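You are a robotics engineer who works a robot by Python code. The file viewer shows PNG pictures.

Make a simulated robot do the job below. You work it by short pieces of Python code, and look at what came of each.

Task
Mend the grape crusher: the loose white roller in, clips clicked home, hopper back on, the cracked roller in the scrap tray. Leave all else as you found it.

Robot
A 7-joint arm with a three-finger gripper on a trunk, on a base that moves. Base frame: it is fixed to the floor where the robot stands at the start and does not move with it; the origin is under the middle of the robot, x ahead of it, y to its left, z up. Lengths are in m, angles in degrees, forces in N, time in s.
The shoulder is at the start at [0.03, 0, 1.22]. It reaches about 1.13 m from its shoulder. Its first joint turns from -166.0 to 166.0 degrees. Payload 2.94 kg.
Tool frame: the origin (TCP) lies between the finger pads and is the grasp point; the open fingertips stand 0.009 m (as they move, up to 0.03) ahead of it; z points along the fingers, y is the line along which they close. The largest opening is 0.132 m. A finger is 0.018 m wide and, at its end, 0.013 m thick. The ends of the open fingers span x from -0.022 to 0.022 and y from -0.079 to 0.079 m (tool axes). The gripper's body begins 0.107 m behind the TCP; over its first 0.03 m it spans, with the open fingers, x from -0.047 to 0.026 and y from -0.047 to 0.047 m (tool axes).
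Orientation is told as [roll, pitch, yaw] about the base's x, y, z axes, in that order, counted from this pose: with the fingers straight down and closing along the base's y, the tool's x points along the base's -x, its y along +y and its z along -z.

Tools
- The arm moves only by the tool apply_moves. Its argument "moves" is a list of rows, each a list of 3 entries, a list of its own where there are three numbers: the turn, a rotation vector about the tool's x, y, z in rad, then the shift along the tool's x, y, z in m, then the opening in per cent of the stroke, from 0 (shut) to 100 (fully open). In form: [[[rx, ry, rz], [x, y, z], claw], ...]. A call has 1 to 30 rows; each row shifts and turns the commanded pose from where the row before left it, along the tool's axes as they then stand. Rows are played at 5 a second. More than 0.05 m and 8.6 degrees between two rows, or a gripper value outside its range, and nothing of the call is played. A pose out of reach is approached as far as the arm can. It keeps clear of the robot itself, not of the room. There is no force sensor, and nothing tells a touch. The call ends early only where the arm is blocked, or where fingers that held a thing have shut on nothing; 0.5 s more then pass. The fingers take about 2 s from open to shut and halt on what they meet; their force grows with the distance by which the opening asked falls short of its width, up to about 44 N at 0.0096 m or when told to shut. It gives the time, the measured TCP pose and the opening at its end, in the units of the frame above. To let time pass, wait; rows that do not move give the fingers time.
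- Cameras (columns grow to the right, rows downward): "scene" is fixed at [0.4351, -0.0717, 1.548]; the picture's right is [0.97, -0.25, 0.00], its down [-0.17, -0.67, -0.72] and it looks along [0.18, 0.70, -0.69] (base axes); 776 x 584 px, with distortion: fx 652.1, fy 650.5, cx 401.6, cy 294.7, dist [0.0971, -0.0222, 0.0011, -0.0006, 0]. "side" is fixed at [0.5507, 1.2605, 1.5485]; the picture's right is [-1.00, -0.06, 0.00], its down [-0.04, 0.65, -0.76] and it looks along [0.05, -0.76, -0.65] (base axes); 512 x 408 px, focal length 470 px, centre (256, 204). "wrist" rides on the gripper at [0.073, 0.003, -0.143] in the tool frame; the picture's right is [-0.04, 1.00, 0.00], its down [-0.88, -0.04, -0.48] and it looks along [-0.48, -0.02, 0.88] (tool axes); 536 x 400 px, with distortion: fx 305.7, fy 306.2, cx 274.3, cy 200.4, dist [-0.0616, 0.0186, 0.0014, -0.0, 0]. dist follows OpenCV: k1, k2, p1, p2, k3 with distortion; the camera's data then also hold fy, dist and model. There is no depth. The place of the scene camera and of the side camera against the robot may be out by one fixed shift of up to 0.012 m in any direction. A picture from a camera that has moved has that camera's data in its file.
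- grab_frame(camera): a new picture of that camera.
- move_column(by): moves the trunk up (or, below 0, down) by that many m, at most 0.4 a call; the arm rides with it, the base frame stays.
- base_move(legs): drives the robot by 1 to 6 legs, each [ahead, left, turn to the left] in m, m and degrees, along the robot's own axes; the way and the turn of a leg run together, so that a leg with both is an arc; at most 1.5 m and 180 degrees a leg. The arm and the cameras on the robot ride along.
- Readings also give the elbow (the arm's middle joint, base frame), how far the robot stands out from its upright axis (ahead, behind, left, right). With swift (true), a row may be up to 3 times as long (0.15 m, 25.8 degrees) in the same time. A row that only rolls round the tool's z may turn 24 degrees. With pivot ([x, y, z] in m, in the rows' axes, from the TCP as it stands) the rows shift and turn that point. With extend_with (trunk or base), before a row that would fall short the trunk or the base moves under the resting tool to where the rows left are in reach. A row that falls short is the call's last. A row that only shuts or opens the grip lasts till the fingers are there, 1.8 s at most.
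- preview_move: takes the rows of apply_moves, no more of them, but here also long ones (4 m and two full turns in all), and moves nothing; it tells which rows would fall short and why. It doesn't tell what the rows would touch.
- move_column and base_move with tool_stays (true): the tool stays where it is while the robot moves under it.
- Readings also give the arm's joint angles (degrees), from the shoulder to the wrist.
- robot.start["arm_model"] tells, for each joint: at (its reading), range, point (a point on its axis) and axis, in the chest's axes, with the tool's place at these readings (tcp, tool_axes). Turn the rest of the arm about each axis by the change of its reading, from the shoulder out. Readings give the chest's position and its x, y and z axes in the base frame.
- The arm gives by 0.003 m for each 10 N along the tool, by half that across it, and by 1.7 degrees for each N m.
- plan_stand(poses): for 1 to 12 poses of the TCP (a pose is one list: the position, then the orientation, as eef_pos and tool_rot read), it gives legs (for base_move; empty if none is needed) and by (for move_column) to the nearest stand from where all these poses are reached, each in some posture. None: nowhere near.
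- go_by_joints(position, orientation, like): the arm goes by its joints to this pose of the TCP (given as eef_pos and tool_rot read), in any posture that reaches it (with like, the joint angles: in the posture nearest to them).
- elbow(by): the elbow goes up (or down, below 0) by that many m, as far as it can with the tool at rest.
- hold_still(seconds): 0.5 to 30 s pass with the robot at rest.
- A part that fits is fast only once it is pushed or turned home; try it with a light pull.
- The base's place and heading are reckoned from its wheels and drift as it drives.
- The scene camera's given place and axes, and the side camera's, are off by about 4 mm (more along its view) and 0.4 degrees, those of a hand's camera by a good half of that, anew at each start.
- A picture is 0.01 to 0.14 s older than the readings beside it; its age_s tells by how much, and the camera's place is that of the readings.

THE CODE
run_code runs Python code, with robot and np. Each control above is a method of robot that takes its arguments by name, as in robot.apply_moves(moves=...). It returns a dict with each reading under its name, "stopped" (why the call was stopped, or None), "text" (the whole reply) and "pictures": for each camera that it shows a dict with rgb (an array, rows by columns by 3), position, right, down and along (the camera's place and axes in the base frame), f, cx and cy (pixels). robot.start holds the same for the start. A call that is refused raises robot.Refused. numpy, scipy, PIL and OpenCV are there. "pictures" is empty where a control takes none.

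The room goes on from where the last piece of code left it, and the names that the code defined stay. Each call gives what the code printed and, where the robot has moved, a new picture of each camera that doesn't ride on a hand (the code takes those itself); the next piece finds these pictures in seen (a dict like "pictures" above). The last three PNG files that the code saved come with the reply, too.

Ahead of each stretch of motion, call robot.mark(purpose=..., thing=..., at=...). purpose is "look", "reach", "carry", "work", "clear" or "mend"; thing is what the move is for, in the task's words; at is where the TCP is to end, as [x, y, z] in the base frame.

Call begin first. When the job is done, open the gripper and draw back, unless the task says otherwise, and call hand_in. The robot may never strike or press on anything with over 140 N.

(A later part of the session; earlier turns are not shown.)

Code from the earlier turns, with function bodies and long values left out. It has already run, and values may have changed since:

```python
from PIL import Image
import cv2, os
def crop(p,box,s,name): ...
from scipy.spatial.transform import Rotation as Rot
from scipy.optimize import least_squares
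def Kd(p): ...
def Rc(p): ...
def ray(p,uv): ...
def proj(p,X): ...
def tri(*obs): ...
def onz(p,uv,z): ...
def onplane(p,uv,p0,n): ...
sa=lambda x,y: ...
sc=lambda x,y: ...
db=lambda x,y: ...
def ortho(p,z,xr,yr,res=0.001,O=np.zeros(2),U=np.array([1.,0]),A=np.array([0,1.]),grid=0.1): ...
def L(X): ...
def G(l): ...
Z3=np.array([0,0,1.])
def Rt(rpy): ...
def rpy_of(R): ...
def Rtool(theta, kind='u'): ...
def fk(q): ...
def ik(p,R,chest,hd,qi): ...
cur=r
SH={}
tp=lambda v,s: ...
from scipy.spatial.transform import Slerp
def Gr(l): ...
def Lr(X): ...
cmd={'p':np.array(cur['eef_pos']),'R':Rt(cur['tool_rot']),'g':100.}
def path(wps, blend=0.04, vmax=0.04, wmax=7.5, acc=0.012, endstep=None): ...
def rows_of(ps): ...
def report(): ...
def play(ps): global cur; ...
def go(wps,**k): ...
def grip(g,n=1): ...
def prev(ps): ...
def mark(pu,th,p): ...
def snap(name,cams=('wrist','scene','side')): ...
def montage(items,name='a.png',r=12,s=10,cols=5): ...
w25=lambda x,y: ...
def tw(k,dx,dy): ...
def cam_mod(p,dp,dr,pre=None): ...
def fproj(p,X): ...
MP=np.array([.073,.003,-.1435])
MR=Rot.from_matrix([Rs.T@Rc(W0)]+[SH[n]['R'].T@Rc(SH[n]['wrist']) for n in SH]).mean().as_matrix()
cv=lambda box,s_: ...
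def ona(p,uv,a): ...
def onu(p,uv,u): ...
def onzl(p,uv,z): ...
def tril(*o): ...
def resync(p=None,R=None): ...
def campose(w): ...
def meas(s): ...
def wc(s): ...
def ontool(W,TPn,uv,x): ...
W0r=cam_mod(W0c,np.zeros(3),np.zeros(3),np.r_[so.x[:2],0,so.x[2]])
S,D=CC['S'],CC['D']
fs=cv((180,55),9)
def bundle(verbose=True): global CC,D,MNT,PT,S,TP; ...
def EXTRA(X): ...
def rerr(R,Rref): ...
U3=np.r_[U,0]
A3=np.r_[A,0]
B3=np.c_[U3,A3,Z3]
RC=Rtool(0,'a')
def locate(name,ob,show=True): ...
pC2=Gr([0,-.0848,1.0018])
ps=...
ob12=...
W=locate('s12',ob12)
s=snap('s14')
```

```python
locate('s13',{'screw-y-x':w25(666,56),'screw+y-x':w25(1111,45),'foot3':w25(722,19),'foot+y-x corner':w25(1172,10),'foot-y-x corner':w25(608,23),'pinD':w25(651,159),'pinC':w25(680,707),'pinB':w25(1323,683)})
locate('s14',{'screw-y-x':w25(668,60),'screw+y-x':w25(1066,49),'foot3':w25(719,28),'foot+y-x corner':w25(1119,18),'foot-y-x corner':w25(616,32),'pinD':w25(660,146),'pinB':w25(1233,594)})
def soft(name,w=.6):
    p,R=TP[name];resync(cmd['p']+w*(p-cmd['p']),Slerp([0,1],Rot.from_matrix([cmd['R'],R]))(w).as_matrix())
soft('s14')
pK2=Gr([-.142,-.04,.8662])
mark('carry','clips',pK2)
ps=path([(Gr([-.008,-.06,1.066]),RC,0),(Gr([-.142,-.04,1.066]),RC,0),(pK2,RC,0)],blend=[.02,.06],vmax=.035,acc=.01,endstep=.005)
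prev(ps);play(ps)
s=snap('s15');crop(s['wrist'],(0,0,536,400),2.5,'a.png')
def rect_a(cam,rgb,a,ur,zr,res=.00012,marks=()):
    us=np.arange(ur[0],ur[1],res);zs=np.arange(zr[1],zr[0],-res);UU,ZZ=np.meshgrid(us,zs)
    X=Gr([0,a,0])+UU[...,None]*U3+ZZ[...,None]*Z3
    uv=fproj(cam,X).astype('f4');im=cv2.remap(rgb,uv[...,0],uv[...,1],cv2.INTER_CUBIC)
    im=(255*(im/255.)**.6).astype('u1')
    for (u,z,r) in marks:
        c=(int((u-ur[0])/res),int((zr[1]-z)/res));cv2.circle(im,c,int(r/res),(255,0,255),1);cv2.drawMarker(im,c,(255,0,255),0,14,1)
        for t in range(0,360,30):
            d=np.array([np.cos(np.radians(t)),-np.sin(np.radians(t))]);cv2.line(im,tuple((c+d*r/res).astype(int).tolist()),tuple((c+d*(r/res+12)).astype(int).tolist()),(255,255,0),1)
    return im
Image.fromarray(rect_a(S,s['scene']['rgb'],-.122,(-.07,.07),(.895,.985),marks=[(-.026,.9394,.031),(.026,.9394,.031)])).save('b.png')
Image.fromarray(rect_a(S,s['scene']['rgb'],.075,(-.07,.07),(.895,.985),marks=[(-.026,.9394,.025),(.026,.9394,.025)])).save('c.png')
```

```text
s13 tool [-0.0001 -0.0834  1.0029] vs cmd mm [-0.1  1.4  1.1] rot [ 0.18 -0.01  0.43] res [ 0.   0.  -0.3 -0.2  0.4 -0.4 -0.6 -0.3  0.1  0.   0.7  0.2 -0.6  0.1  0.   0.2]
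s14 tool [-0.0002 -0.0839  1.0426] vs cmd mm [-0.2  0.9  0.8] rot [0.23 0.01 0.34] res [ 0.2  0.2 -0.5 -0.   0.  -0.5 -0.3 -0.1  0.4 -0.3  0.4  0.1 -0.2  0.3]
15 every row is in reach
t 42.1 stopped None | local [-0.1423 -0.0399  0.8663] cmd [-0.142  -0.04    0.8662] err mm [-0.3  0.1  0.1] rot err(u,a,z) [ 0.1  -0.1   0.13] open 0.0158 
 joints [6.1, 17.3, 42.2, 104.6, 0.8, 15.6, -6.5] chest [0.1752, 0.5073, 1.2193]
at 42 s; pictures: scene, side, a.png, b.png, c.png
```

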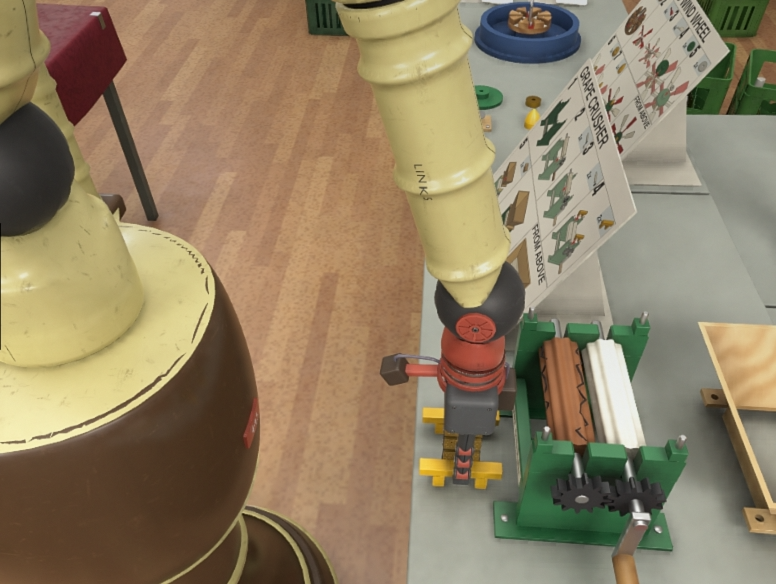

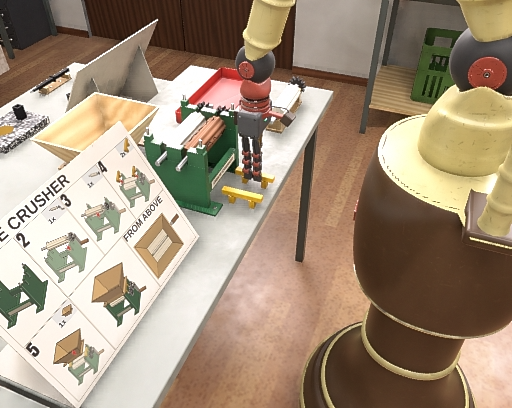

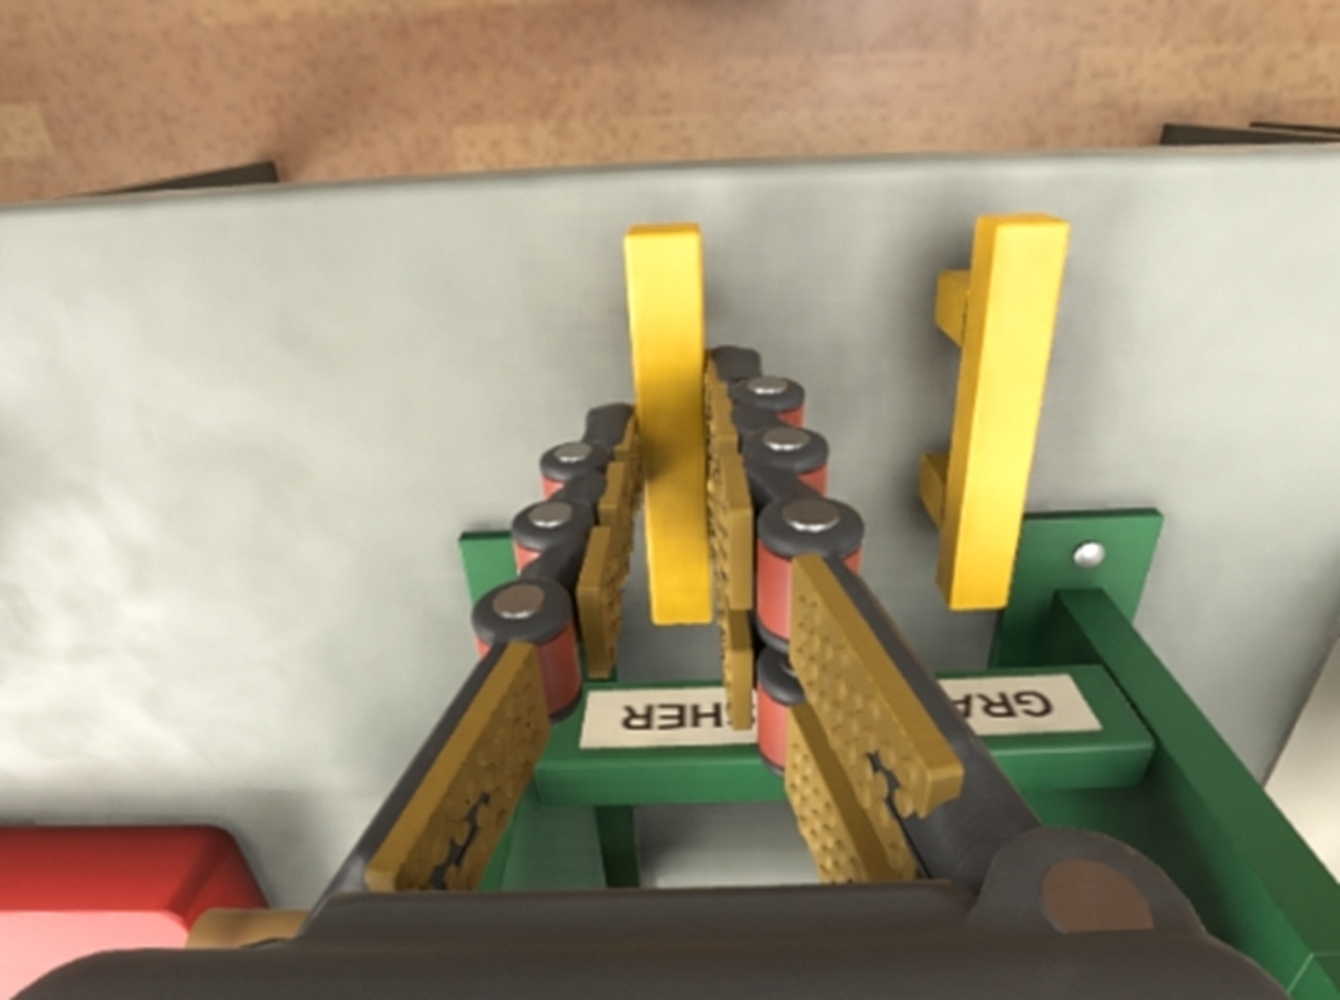

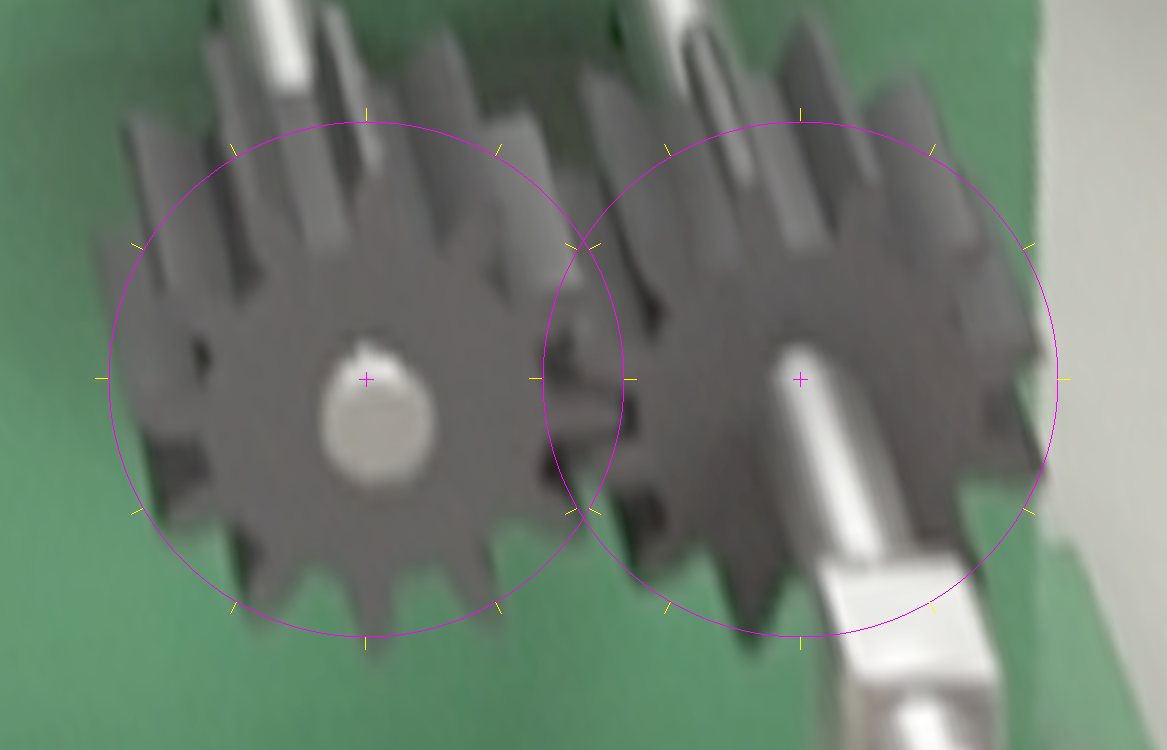

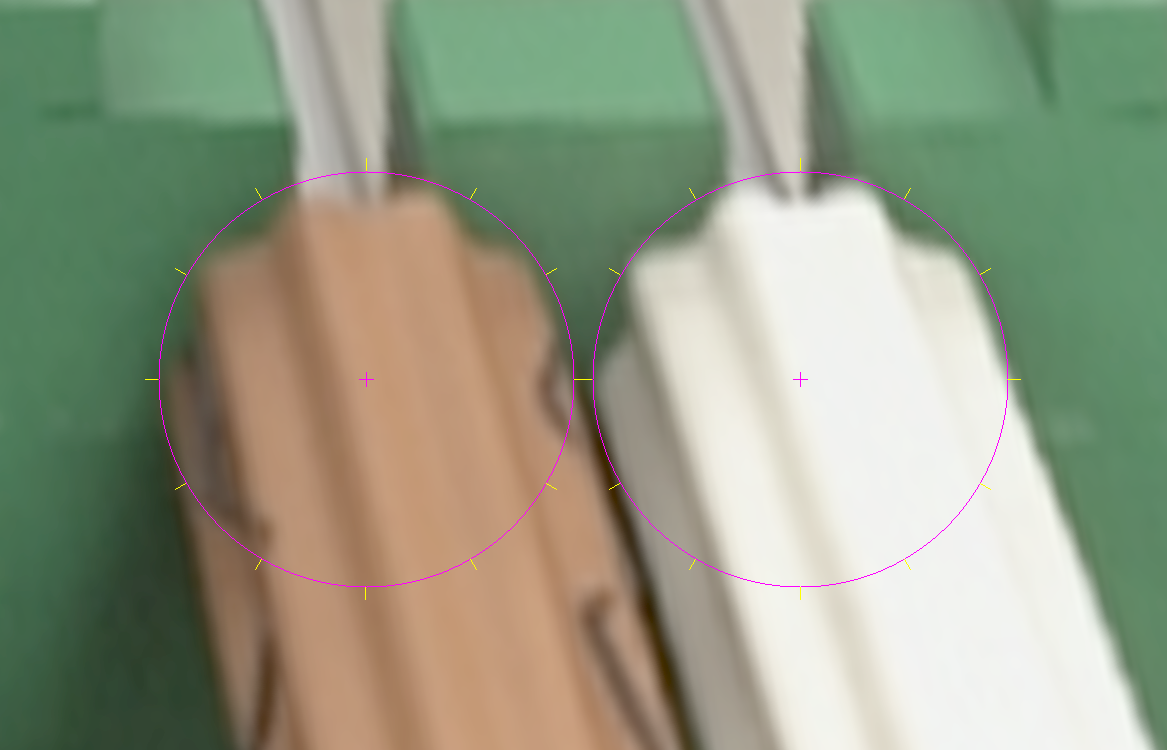

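```python
W=locate('s15',{'screw+y-x':w25(1089,554),'foot+y-x corner':w25(1163,514),'foot-y-x corner':w25(459,540)})
print('bar',onu(W,w25(850+80,748),-.074),onu(W,w25(600,760),-.074))
print('clip1',[onzl(W,w25(*uv),.847) for uv in[(997,223),(1069,222),(1006,605),(951,608)]])
from matplotlib.path import Path as MPath
import matplotlib;matplotlib.use('Agg');import matplotlib.pyplot as plt
```

```text
s15 tool [-0.1422 -0.0388  0.8664] vs cmd mm [-0.2  1.2  0.2] rot [ 0.23 -0.13  0.11] res [-0.4  0.   0.4  0.   0.  -0.1]
bar [-0.074   0.0207  0.8767] [-0.074  -0.0601  0.8769]
clip1 [array([-0.1913,  0.0299,  0.847 ]), array([-0.1912,  0.045 ,  0.847 ]), array([-0.094,  0.047,  0.847]), array([-0.0938,  0.0323,  0.847 ])]
Traceback (most recent call last):
  File "code34", line 5, in <module>
    from matplotlib.path import Path as MPath
ModuleNotFoundError: No module named 'matplotlib'
at 42 s; pictures: none, as the robot has not moved
```

```python
prof=np.array([[.0205,.0034],[.024,.0030],[.026,.0025],[.030,.0011]])
def gear_pts():
    out=[]
    rr=np.linspace(.0205,.03,14);hw=np.interp(rr,prof[:,0],prof[:,1])
    t=np.r_[np.c_[rr,hw],np.c_[rr,-hw],[[.03,0]]]
    for k in range(12):
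        c,s_=np.cos(np.radians(30*k)),np.sin(np.radians(30*k));out.append(t@np.array([[c,s_],[-s_,c]]))
    return np.vstack(out)
GP=gear_pts()
def gsd(P,ph):
    r=np.hypot(*P.T);an=(np.degrees(np.arctan2(P[:,1],P[:,0]))-ph+15)%30-15
    x=r*np.cos(np.radians(an));y=abs(r*np.sin(np.radians(an)))
    return np.minimum(np.maximum(y-np.interp(x,prof[:,0],prof[:,1]),x-.03),r-.0205).min()
def rot2(P,a): c,s_=np.cos(np.radians(a)),np.sin(np.radians(a));return P@np.array([[c,s_],[-s_,c]])
def gclear(h,p1,p2,du=0):
    c=np.array([-.052+du,h]);return min(gsd(rot2(GP,p1)+c,p2),gsd(rot2(GP,p2)-c,p1))
def thumb_clear(h,th,t=.0125):
    n=np.array([np.cos(np.radians(th)),np.sin(np.radians(th))]);d=np.array([n[1],-n[0]])
    c=np.array([.052,-h]);cn,cd=c@n,c@d
    return np.hypot(max(.025-cn,0,cn-.038),max(cd-t,0))-.025
ps1=np.arange(10,-70,-2)
print('     '+''.join('|' if p%10==0 else ' ' for p in ps1),'(10,0,-10...)')
for h in np.arange(0,.034,.002):
    ths=[th for th in range(54,-20,-1)];ok=54
    for th in ths:
        if thumb_clear(h,th)<.002:break
        ok=th
    print('%4.0f '%(h*1e3)+''.join('.' if gclear(h,p,15)>0 else '#' for p in ps1),'min theta',ok,ok-54)
```

```text
|    |    |    |    |    |    |    |     (10,0,-10...)
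   0 ####...############...############...### min theta 50 -4
   2 ######...############...############...# min theta 48 -6
   4 ########...############...############.. min theta 45 -9
   6 ##########...############...############ min theta 43 -11
   8 .###########....###########....######### min theta 40 -14
  10 ...###########....###########....####### min theta 38 -16
  12 #.....##########.....##########.....#### min theta 35 -19
  14 ###.....##########.....##########.....## min theta 33 -21
  16 #####......#########......#########..... min theta 30 -24
  18 #######......#########......#########... min theta 27 -27
  20 ########.......########.......########.. min theta 25 -29
  22 ..########.......########.......######## min theta 22 -32
  24 ....#######........#######........###### min theta 19 -35
  26 .......#####..........#####..........### min theta 16 -38
  28 ........................................ min theta 13 -41
  30 ........................................ min theta 10 -44
  32 ........................................ min theta 7 -47
at 42 s; pictures: none, as the robot has not moved
```

```python
def Rtr(th,roll):
    # lean th toward +u; roll 0 closes along a, 90 closes in the u-z plane
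    return Rtool(th,'a')@Rot.from_euler('z',-roll,degrees=True).as_matrix()
assert np.allclose(Rtr(54,90),Rtool(54))
def inplane(ps):
    out=[]
    for p,R,g in ps:
        z=R[:,2];z2=z-(z@A3)*A3;z2/=np.linalg.norm(z2);ax=np.cross(z,z2);n=np.linalg.norm(ax)
        out.append((p,Rot.from_rotvec(ax/max(n,1e-9)*np.arcsin(n)).as_matrix()@R,g))
    return out
cR=Gr([-.026,.003,.9385]);OFF=.0185
R54=Rtool(54);pR=cR-OFF*R54[:,2]
mark('clear','clips',Gr([-.142,-.03,.92]))
grip(25)
mark('reach','cracked roller',pR)
ps=inplane(path([(Gr([-.142,-.04,.905]),Rtr(0,0),25),(Gr([-.138,.004,.96]),Rtr(6,30),38),(pR-.06*R54[:,2],R54,52)],blend=[.018,.04],vmax=.035,acc=.012,wmax=7.8))
prev(ps);play(ps)
s=snap('s16');crop(s['wrist'],(0,0,536,400),2.5,'a.png')
```

```text
t 43.1 stopped None | local [-0.1426 -0.0396  0.8663] cmd [-0.142  -0.04    0.8662] err mm [-0.6  0.4  0.1] rot err(u,a,z) [0.1  0.   0.13] open 0.0328 
 joints [6.0, 17.3, 42.2, 104.6, 0.6, 15.6, -6.3] chest [0.1749, 0.5074, 1.2193]
17 every row is in reach
t 47.4 stopped None | local [-0.0904  0.0037  0.9853] cmd [-0.0895  0.003   0.9846] err mm [-0.9  0.7  0.7] rot err(u,a,z) [0.1  0.   0.23] open 0.0678 
 joints [0.3, -13.8, 68.8, 114.7, -0.2, -44.0, -89.9] chest [0.1728, 0.509, 1.2197]
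at 47 s; pictures: scene, side, a.png
```

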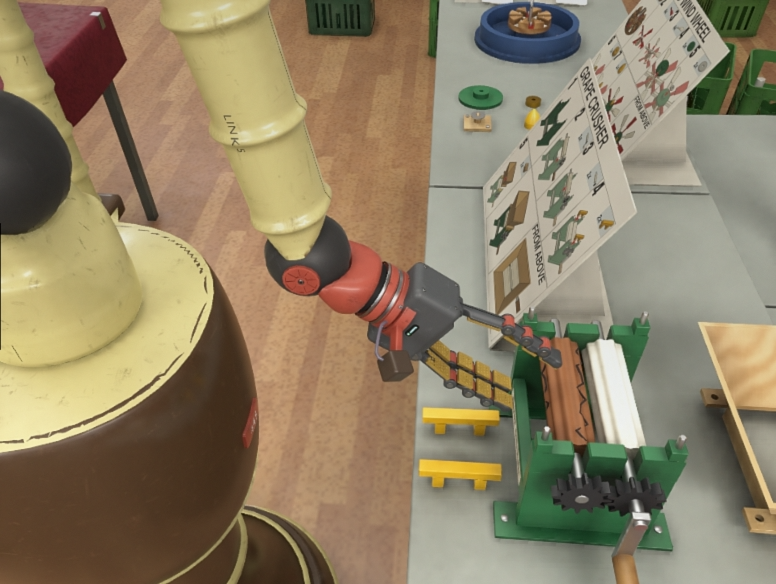

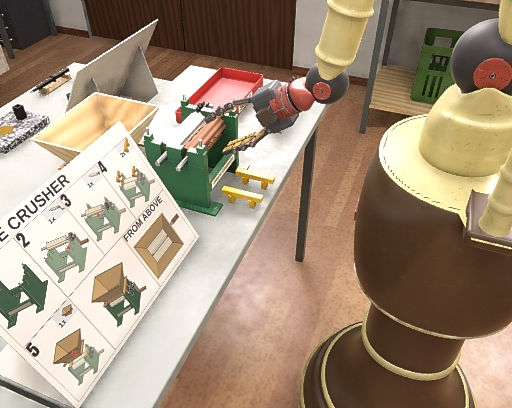

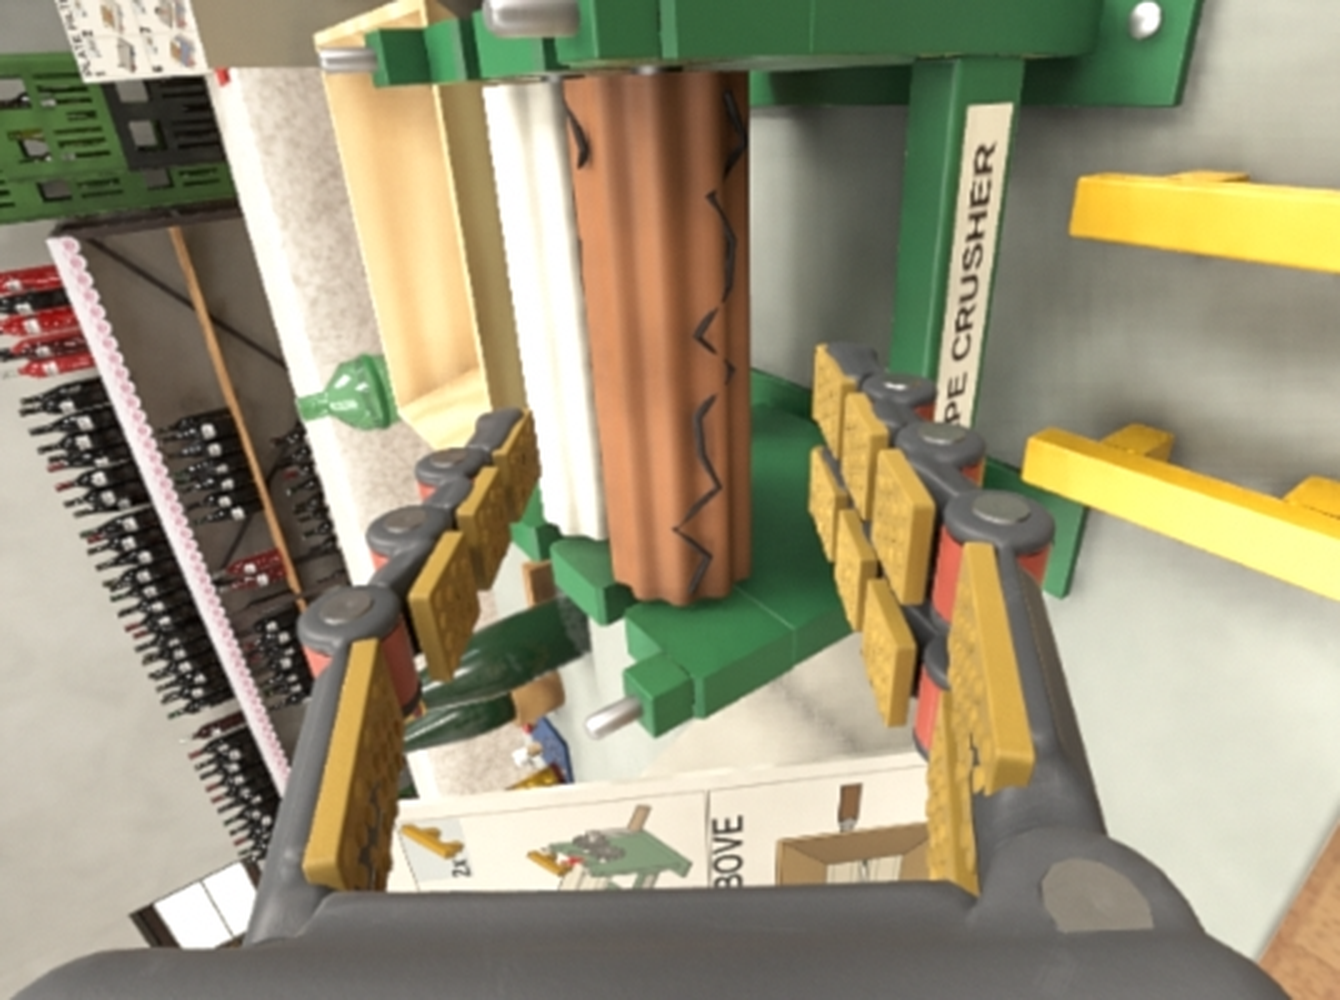

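```python
ob16={'screw-y-x':w25(1145,20),'foot3':w25(1175,104),'pinA':w25(594,726),'pinC':w25(322,60),'pinD':w25(490,14),'foot+y-x corner':w25(1060,597)}
W=locate('s16',ob16)
def toolz(W,TPn,uv,z): return TPn[1].T@(onplane(W,uv,TPn[0]+TPn[1][:,2]*z,TPn[1][:,2])-TPn[0])
for uv in[(562,82),(749,76),(585,300),(750,300),(611,570),(751,570)]:print(toolz(W,TP['s16'],w25(*uv),.0785))
print('predicted',TP['s16'][1].T@(cR-TP['s16'][0]))
print('tips',ontool(W,TP['s16'],w25(815,345),.021),ontool(W,TP['s16'],w25(530,410),.008),ontool(W,TP['s16'],w25(900,382),.022),ontool(W,TP['s16'],w25(447,458),.009))
```

```text
s16 tool [-0.0912  0.0048  0.9842] vs cmd mm [-1.7  1.8 -0.5] rot [0.22 0.03 0.26] res [-0.3 -0.7 -0.1  0.3 -1.5 -0.1 -0.  -0.3  0.8  0.3  1.2  0.4]
[ 0.0793 -0.0263  0.0785]
[0.0785 0.0221 0.0785]
[ 0.0223 -0.026   0.0785]
[0.0203 0.0219 0.0785]
[-0.0714 -0.0267  0.0785]
[-0.0734  0.022   0.0785]
predicted [ 0.0022 -0.0014  0.0796]
tips [0.021  0.0337 0.0304] [ 0.008  -0.035   0.0293] [0.022  0.0462 0.0007] [ 0.009  -0.0474  0.0011]
at 47 s; pictures: none, as the robot has not moved
```

```python
soft('s16',.75)
mark('reach','cracked roller',pR)
play(path([(pR,R54,47)],vmax=.018,acc=.008,endstep=.005)+[(pR,R54,0)])
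s=snap('s17');crop(s['wrist'],(0,0,536,400),2.5,'a.png');crop(s['scene'],(490,300,700,530),5,'b.png')
```

```text
t 50.9 stopped None | local [-0.0411  0.0033  0.9517] cmd [-0.041   0.003   0.9494] err mm [-0.2  0.3  2.3] rot err(u,a,z) [-0.2  -0.1  -0.27] open 0.048 
 joints [0.2, -4.9, 70.5, 104.0, 0.8, -43.9, -90.3] chest [0.1723, 0.5089, 1.2199]
at 51 s; pictures: scene, side, a.png, b.png
```

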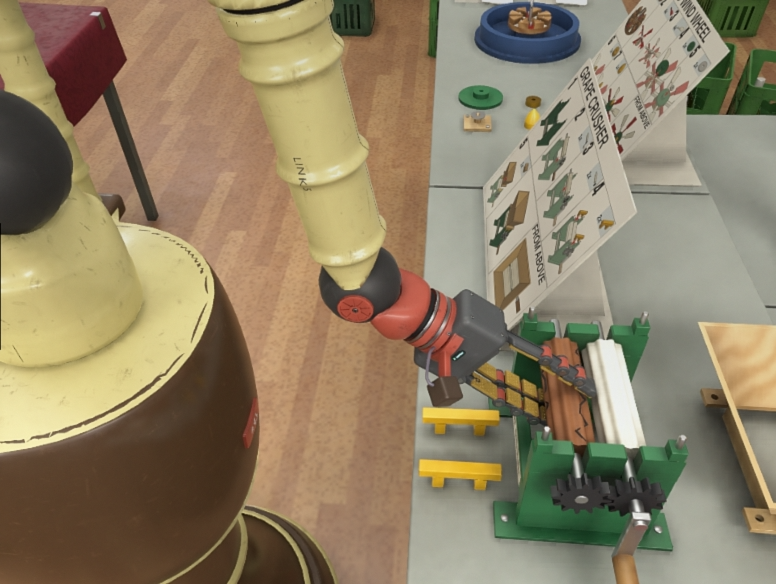

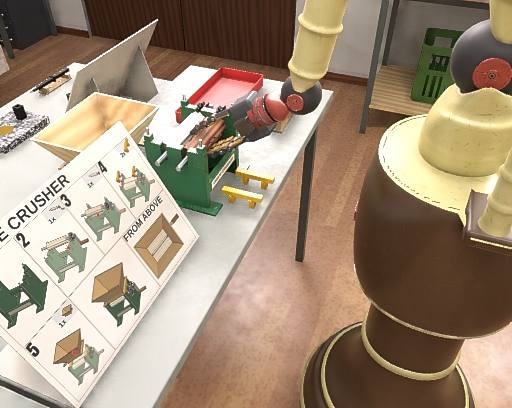

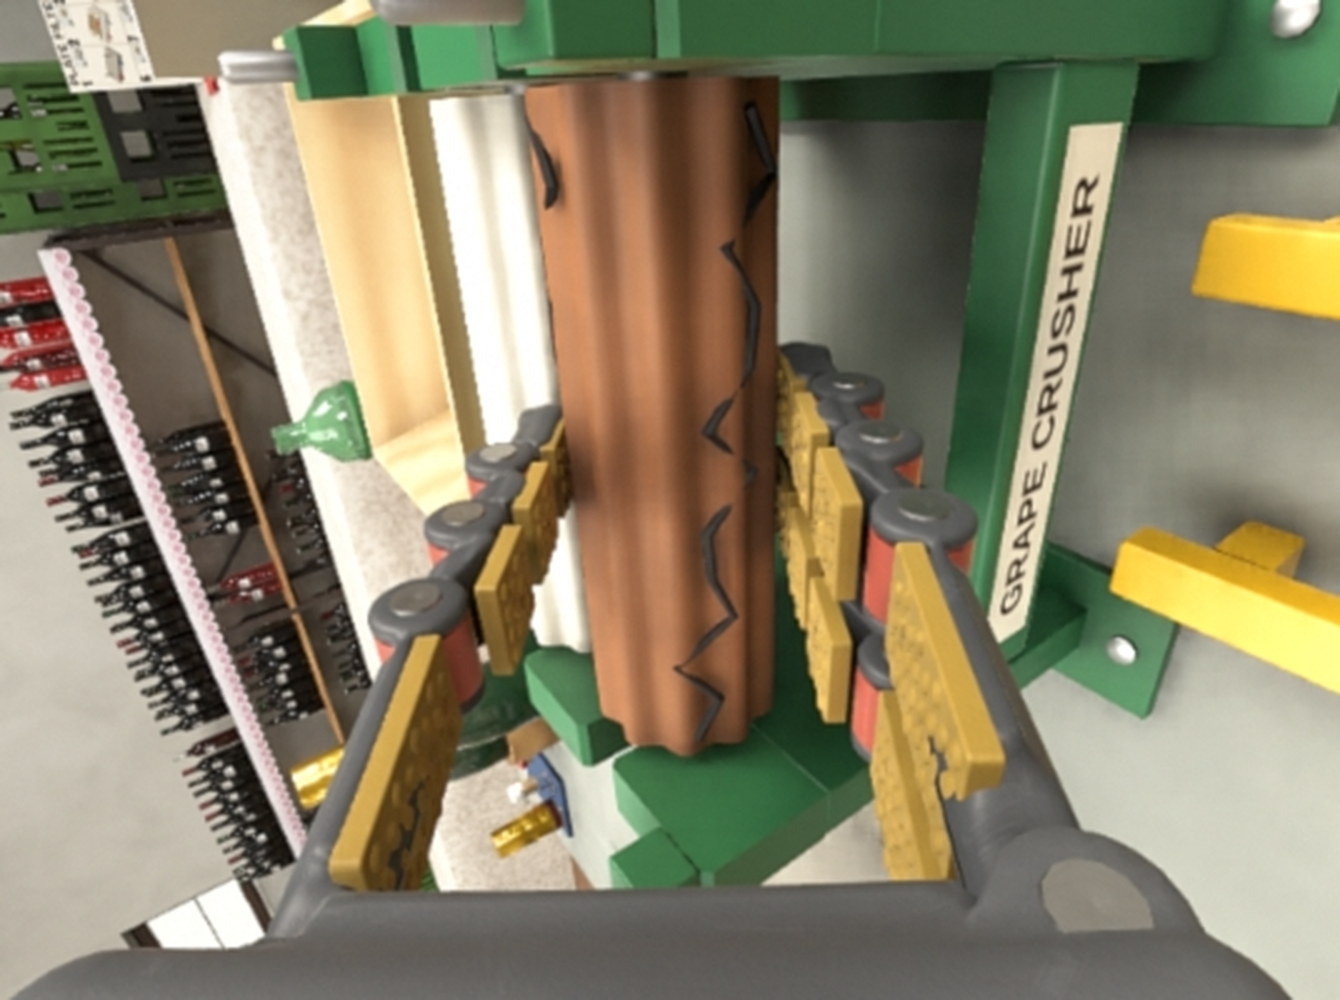

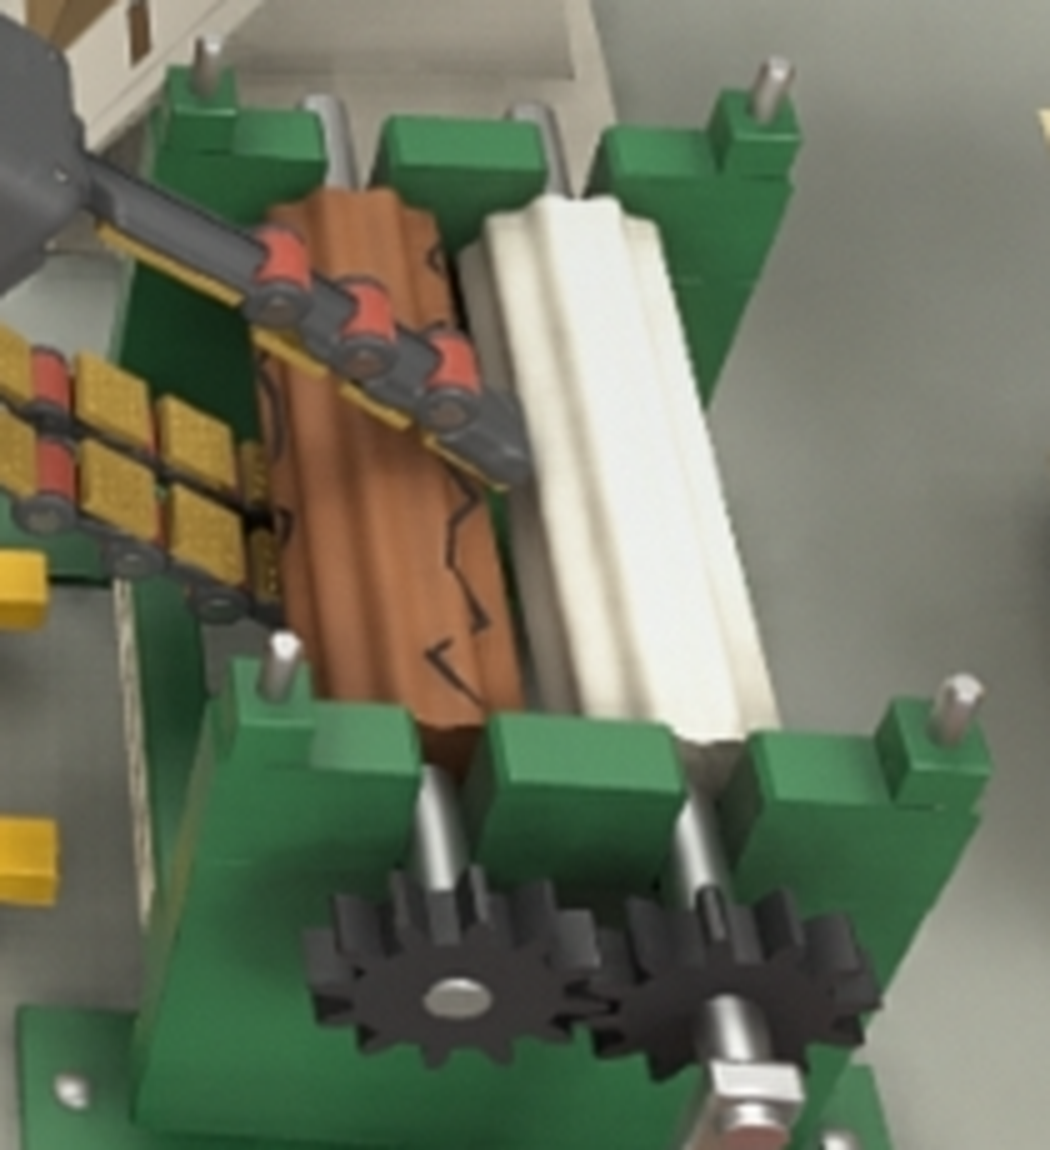

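```python
W=locate('s17',{'screw-y-x':w25(1296,14),'screw+y-x':w25(1122,650),'pinC':w25(222,66),'foot+y-x corner':w25(1142,718),'foot3':w25(1329,126)})
def rpose(h,th,c0=None,off=None,g=0):
    R=Rtool(th);c=(cR if c0 is None else c0)+h*Z3
    return (c-(OFF*R[:,2] if off is None else R@off),R,g)
hs=[.001,.003,.0055,.008,.011,.014,.017,.020,.023,.026,.030,.035,.041,.046,.049]
thf=lambda h:np.interp(h,[0,.002,.027,.035,.05],[54,53,19,15,14])
ps=[rpose(h,thf(h)) for h in hs]
mark('work','cracked roller',ps[-1][0])
prev(ps);play(ps)
s=snap('s18');crop(s['wrist'],(0,0,536,400),2.5,'a.png');crop(s['scene'],(490,290,700,584),4,'b.png')
```

```text
s17 tool [-0.0421  0.0023  0.9495] vs cmd mm [-1.1 -0.7  0.2] rot [-0.18  0.06 -0.19] res [-1.1 -0.4 -0.4 -0.3  0.2 -0.1  0.9  0.3  0.7  0.4]
15 every row is in reach
t 54.2 stopped None | local [-0.0302 -0.0004  1.0075] cmd [-0.0305  0.003   1.0054] err mm [ 0.3 -3.4  2.1] rot err(u,a,z) [-0.2  -0.13 -0.27] open 0.048 
 joints [0.5, 3.6, 42.0, 98.9, -0.2, 21.0, -89.7] chest [0.1758, 0.5093, 1.2195]
at 54 s; pictures: scene, side, a.png, b.png
```

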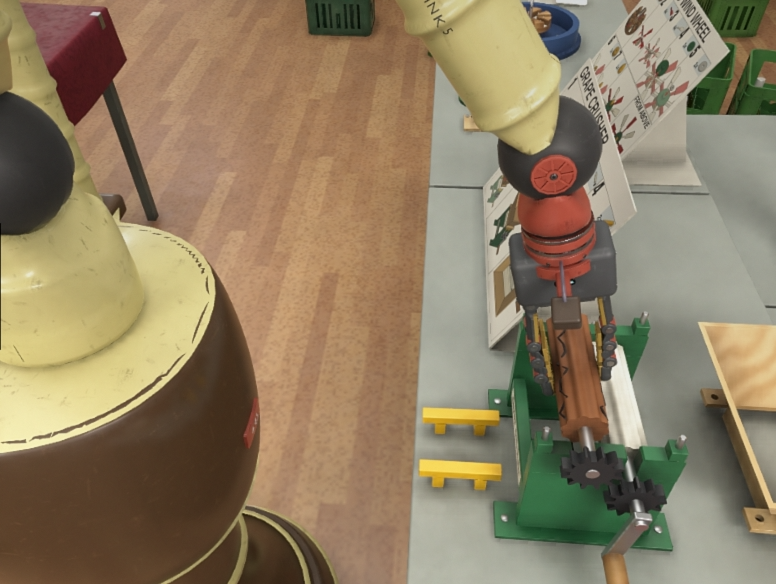

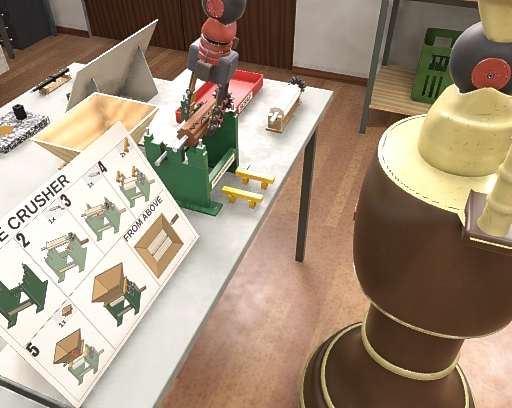

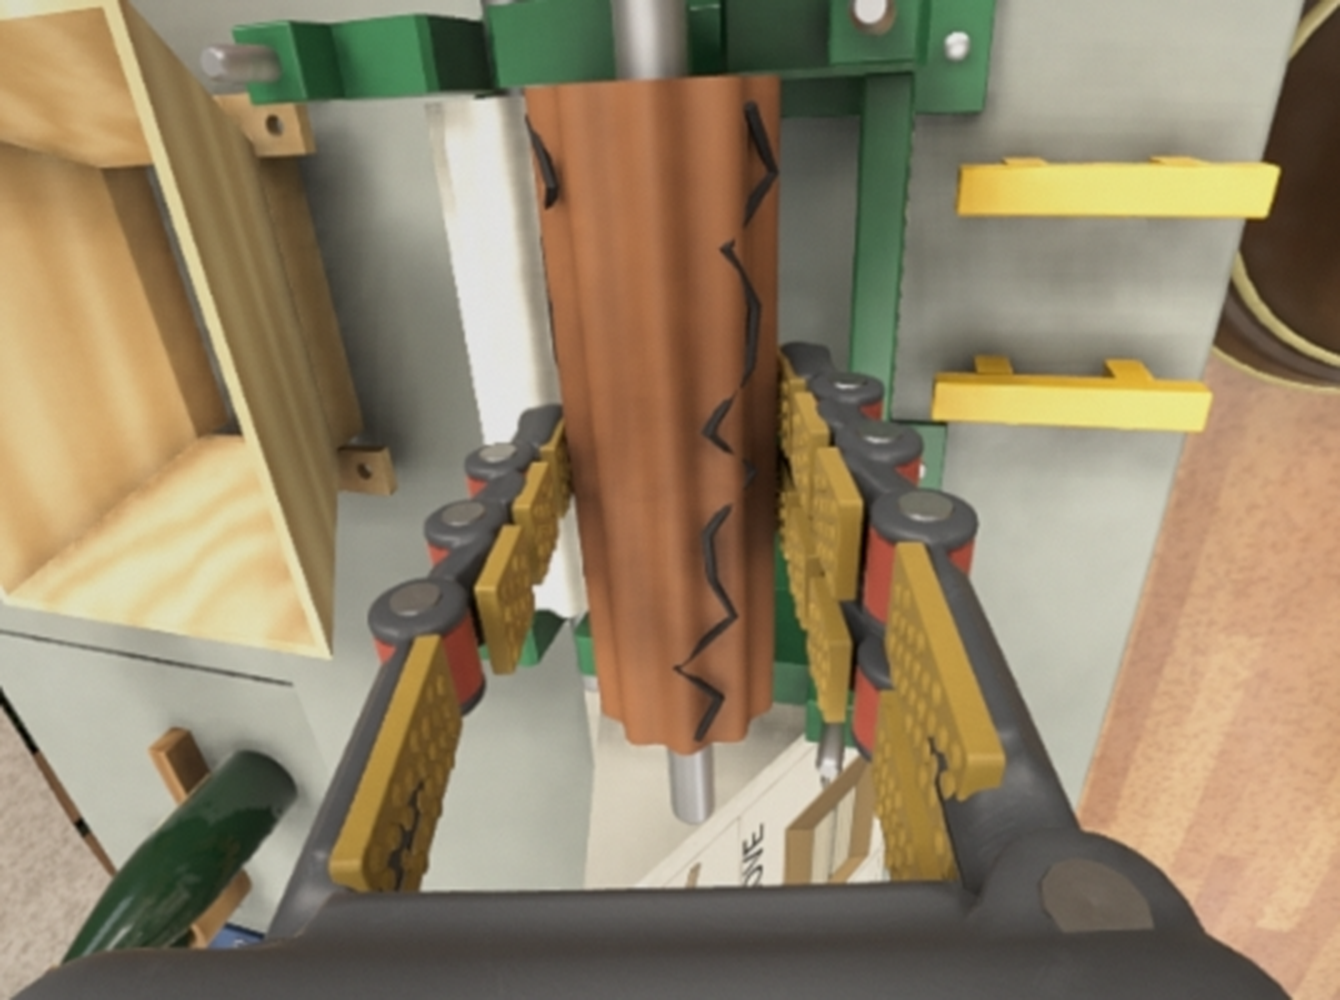

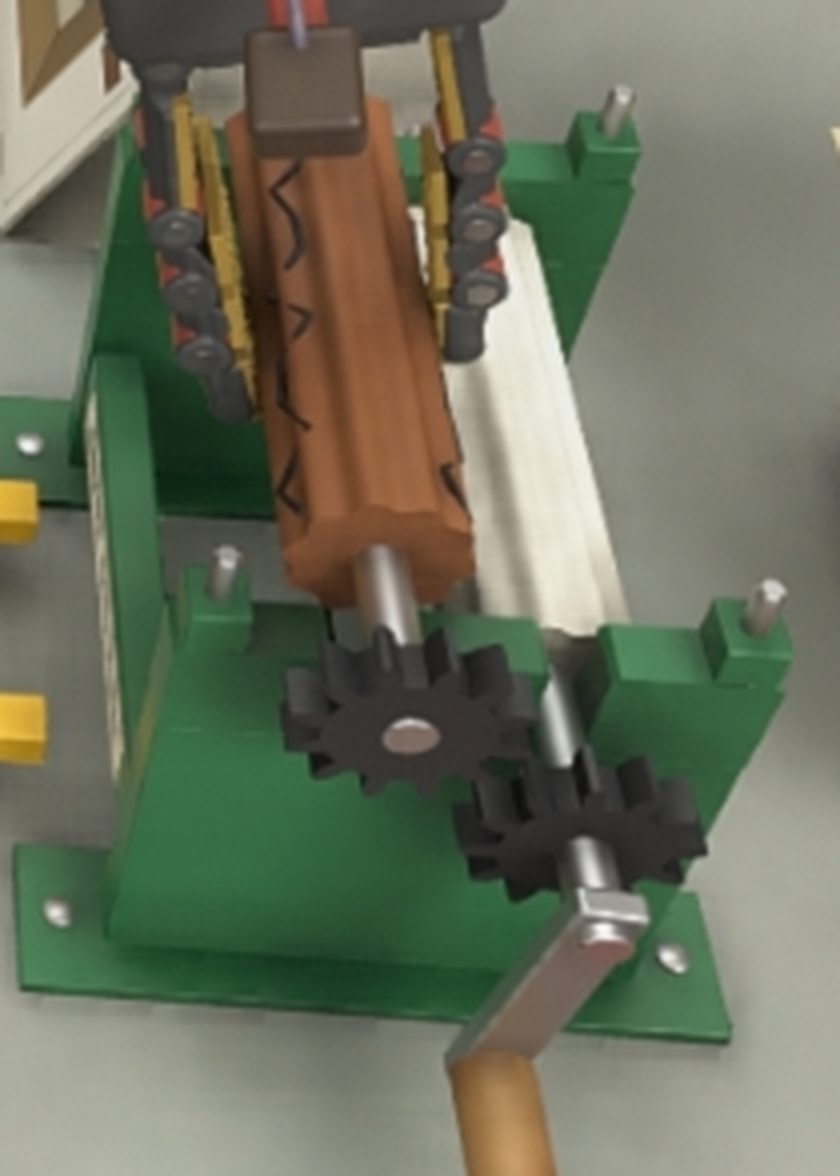

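```python
W=locate('s18',{'screw-y-x':w25(957,45),'pinC':w25(213,62),'pinD':w25(870,10),'pinA':w25(829,771),'foot3':w25(982,112),'foot2':w25(947,426)})
print('tray +a+u top',tril((CC['s14'],w25(434,635)),(CC['s13'],w25(414,682)),(W0r,cv((0,200),2.5)(310,411))))
for z in(.845,.85):
    print(z,[onzl(CC['s14'],w25(*uv),z)[:2] for uv in[(434,635),(0,643),(372,362),(0,379)]],[onzl(D,fs(*uv),z)[:2] for uv in[(372,108),(750,178),(515,470),(80,400)]],onzl(CC['s15'],w25(170,910),z))
print('bottom',onzl(CC['s14'],w25(390,342),.81),onzl(CC['s15'],w25(215,826),.81))
print('spare axle end',tril((CC['s14'],w25(196,48)),(CC['s13'],w25(126,44)),(D,fs(824,601))))
print('spare base',onzl(CC['s14'],w25(215,120),.81),onzl(D,fs(775,672),.81),onzl(D,fs(910,706),.81),onzl(D,fs(1098,430),.81))
```

```text
s18 tool [-0.0293  0.0015  1.0061] vs cmd mm [ 1.2 -1.5  0.7] rot [ 0.02 -0.13 -0.26] res [-0.2  1.  -0.3  0.3 -0.  -0.2 -0.1 -1.1  0.8  0.3  0.3 -0.2]
tray +a+u top (array([ 0.19  , -0.2291,  0.8444]), [0.0014, 0.0002, 0.0014])
0.845 [array([ 0.1899, -0.2303]), array([ 0.1883, -0.4916]), array([ 0.0301, -0.2287]), array([ 0.0294, -0.4141])] [array([ 0.1909, -0.5642]), array([ 0.0345, -0.5627]), array([ 0.0296, -0.3276]), array([ 0.187 , -0.3158])] [ 0.0328 -0.231   0.845 ]
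0.85 [array([ 0.186 , -0.2281]), array([ 0.1844, -0.4856]), array([ 0.0286, -0.2265]), array([ 0.0279, -0.4092])] [array([ 0.1861, -0.5543]), array([ 0.0309, -0.5529]), array([ 0.0259, -0.3194]), array([ 0.1823, -0.3077])] [ 0.0253 -0.225   0.85  ]
bottom [ 0.0309 -0.2324  0.81  ] [ 0.0311 -0.2322  0.81  ]
spare axle end (array([-0.101 , -0.2653,  0.8576]), [0.0012, 0.0013, 0.0022])
spare base [-0.0755 -0.2911  0.81  ] [-0.0767 -0.2946  0.81  ] [-0.1246 -0.2917  0.81  ] [-0.127  -0.4898  0.81  ]
at 54 s; pictures: none, as the robot has not moved
```

```python
soft('s18',.4)
RT=Rot.from_rotvec(U3*np.radians(-1.5)).as_matrix()@Rtool(10)
pT=Gr([.108,-.393,.8415])-OFF*RT[:,2]
mark('carry','cracked roller',pT)
ps=path([(Gr([-.03,.003,1.085]),Rtool(13),0),(Gr([.105,-.393,1.06]),RT,0),(pT,RT,0)],blend=[.035,.11],vmax=.04,acc=.01,endstep=.005)
prev(ps);play(ps)
s=snap('s19');crop(s['wrist'],(0,0,536,400),2.5,'a.png');crop(s['side'],(180,40,320,140),8,'b.png');crop(s['scene'],(510,400,710,584),6,'c.png')
print(Lr(campose(s['wrist'])[0]))
```

```text
23 every row is in reach
t 59.3 stopped None | local [ 0.106  -0.396   0.8605] cmd [ 0.1048 -0.3925  0.8597] err mm [ 1.2 -3.5  0.8] rot err(u,a,z) [-0.1  -0.1   0.03] open 0.048 
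 joints [32.1, 51.7, 26.9, 52.8, 6.4, 38.9, -126.5] chest [0.1765, 0.5037, 1.2181]
[ 0.1054 -0.3974  0.8623]
at 59 s; pictures: scene, side, a.png, b.png, c.png
```

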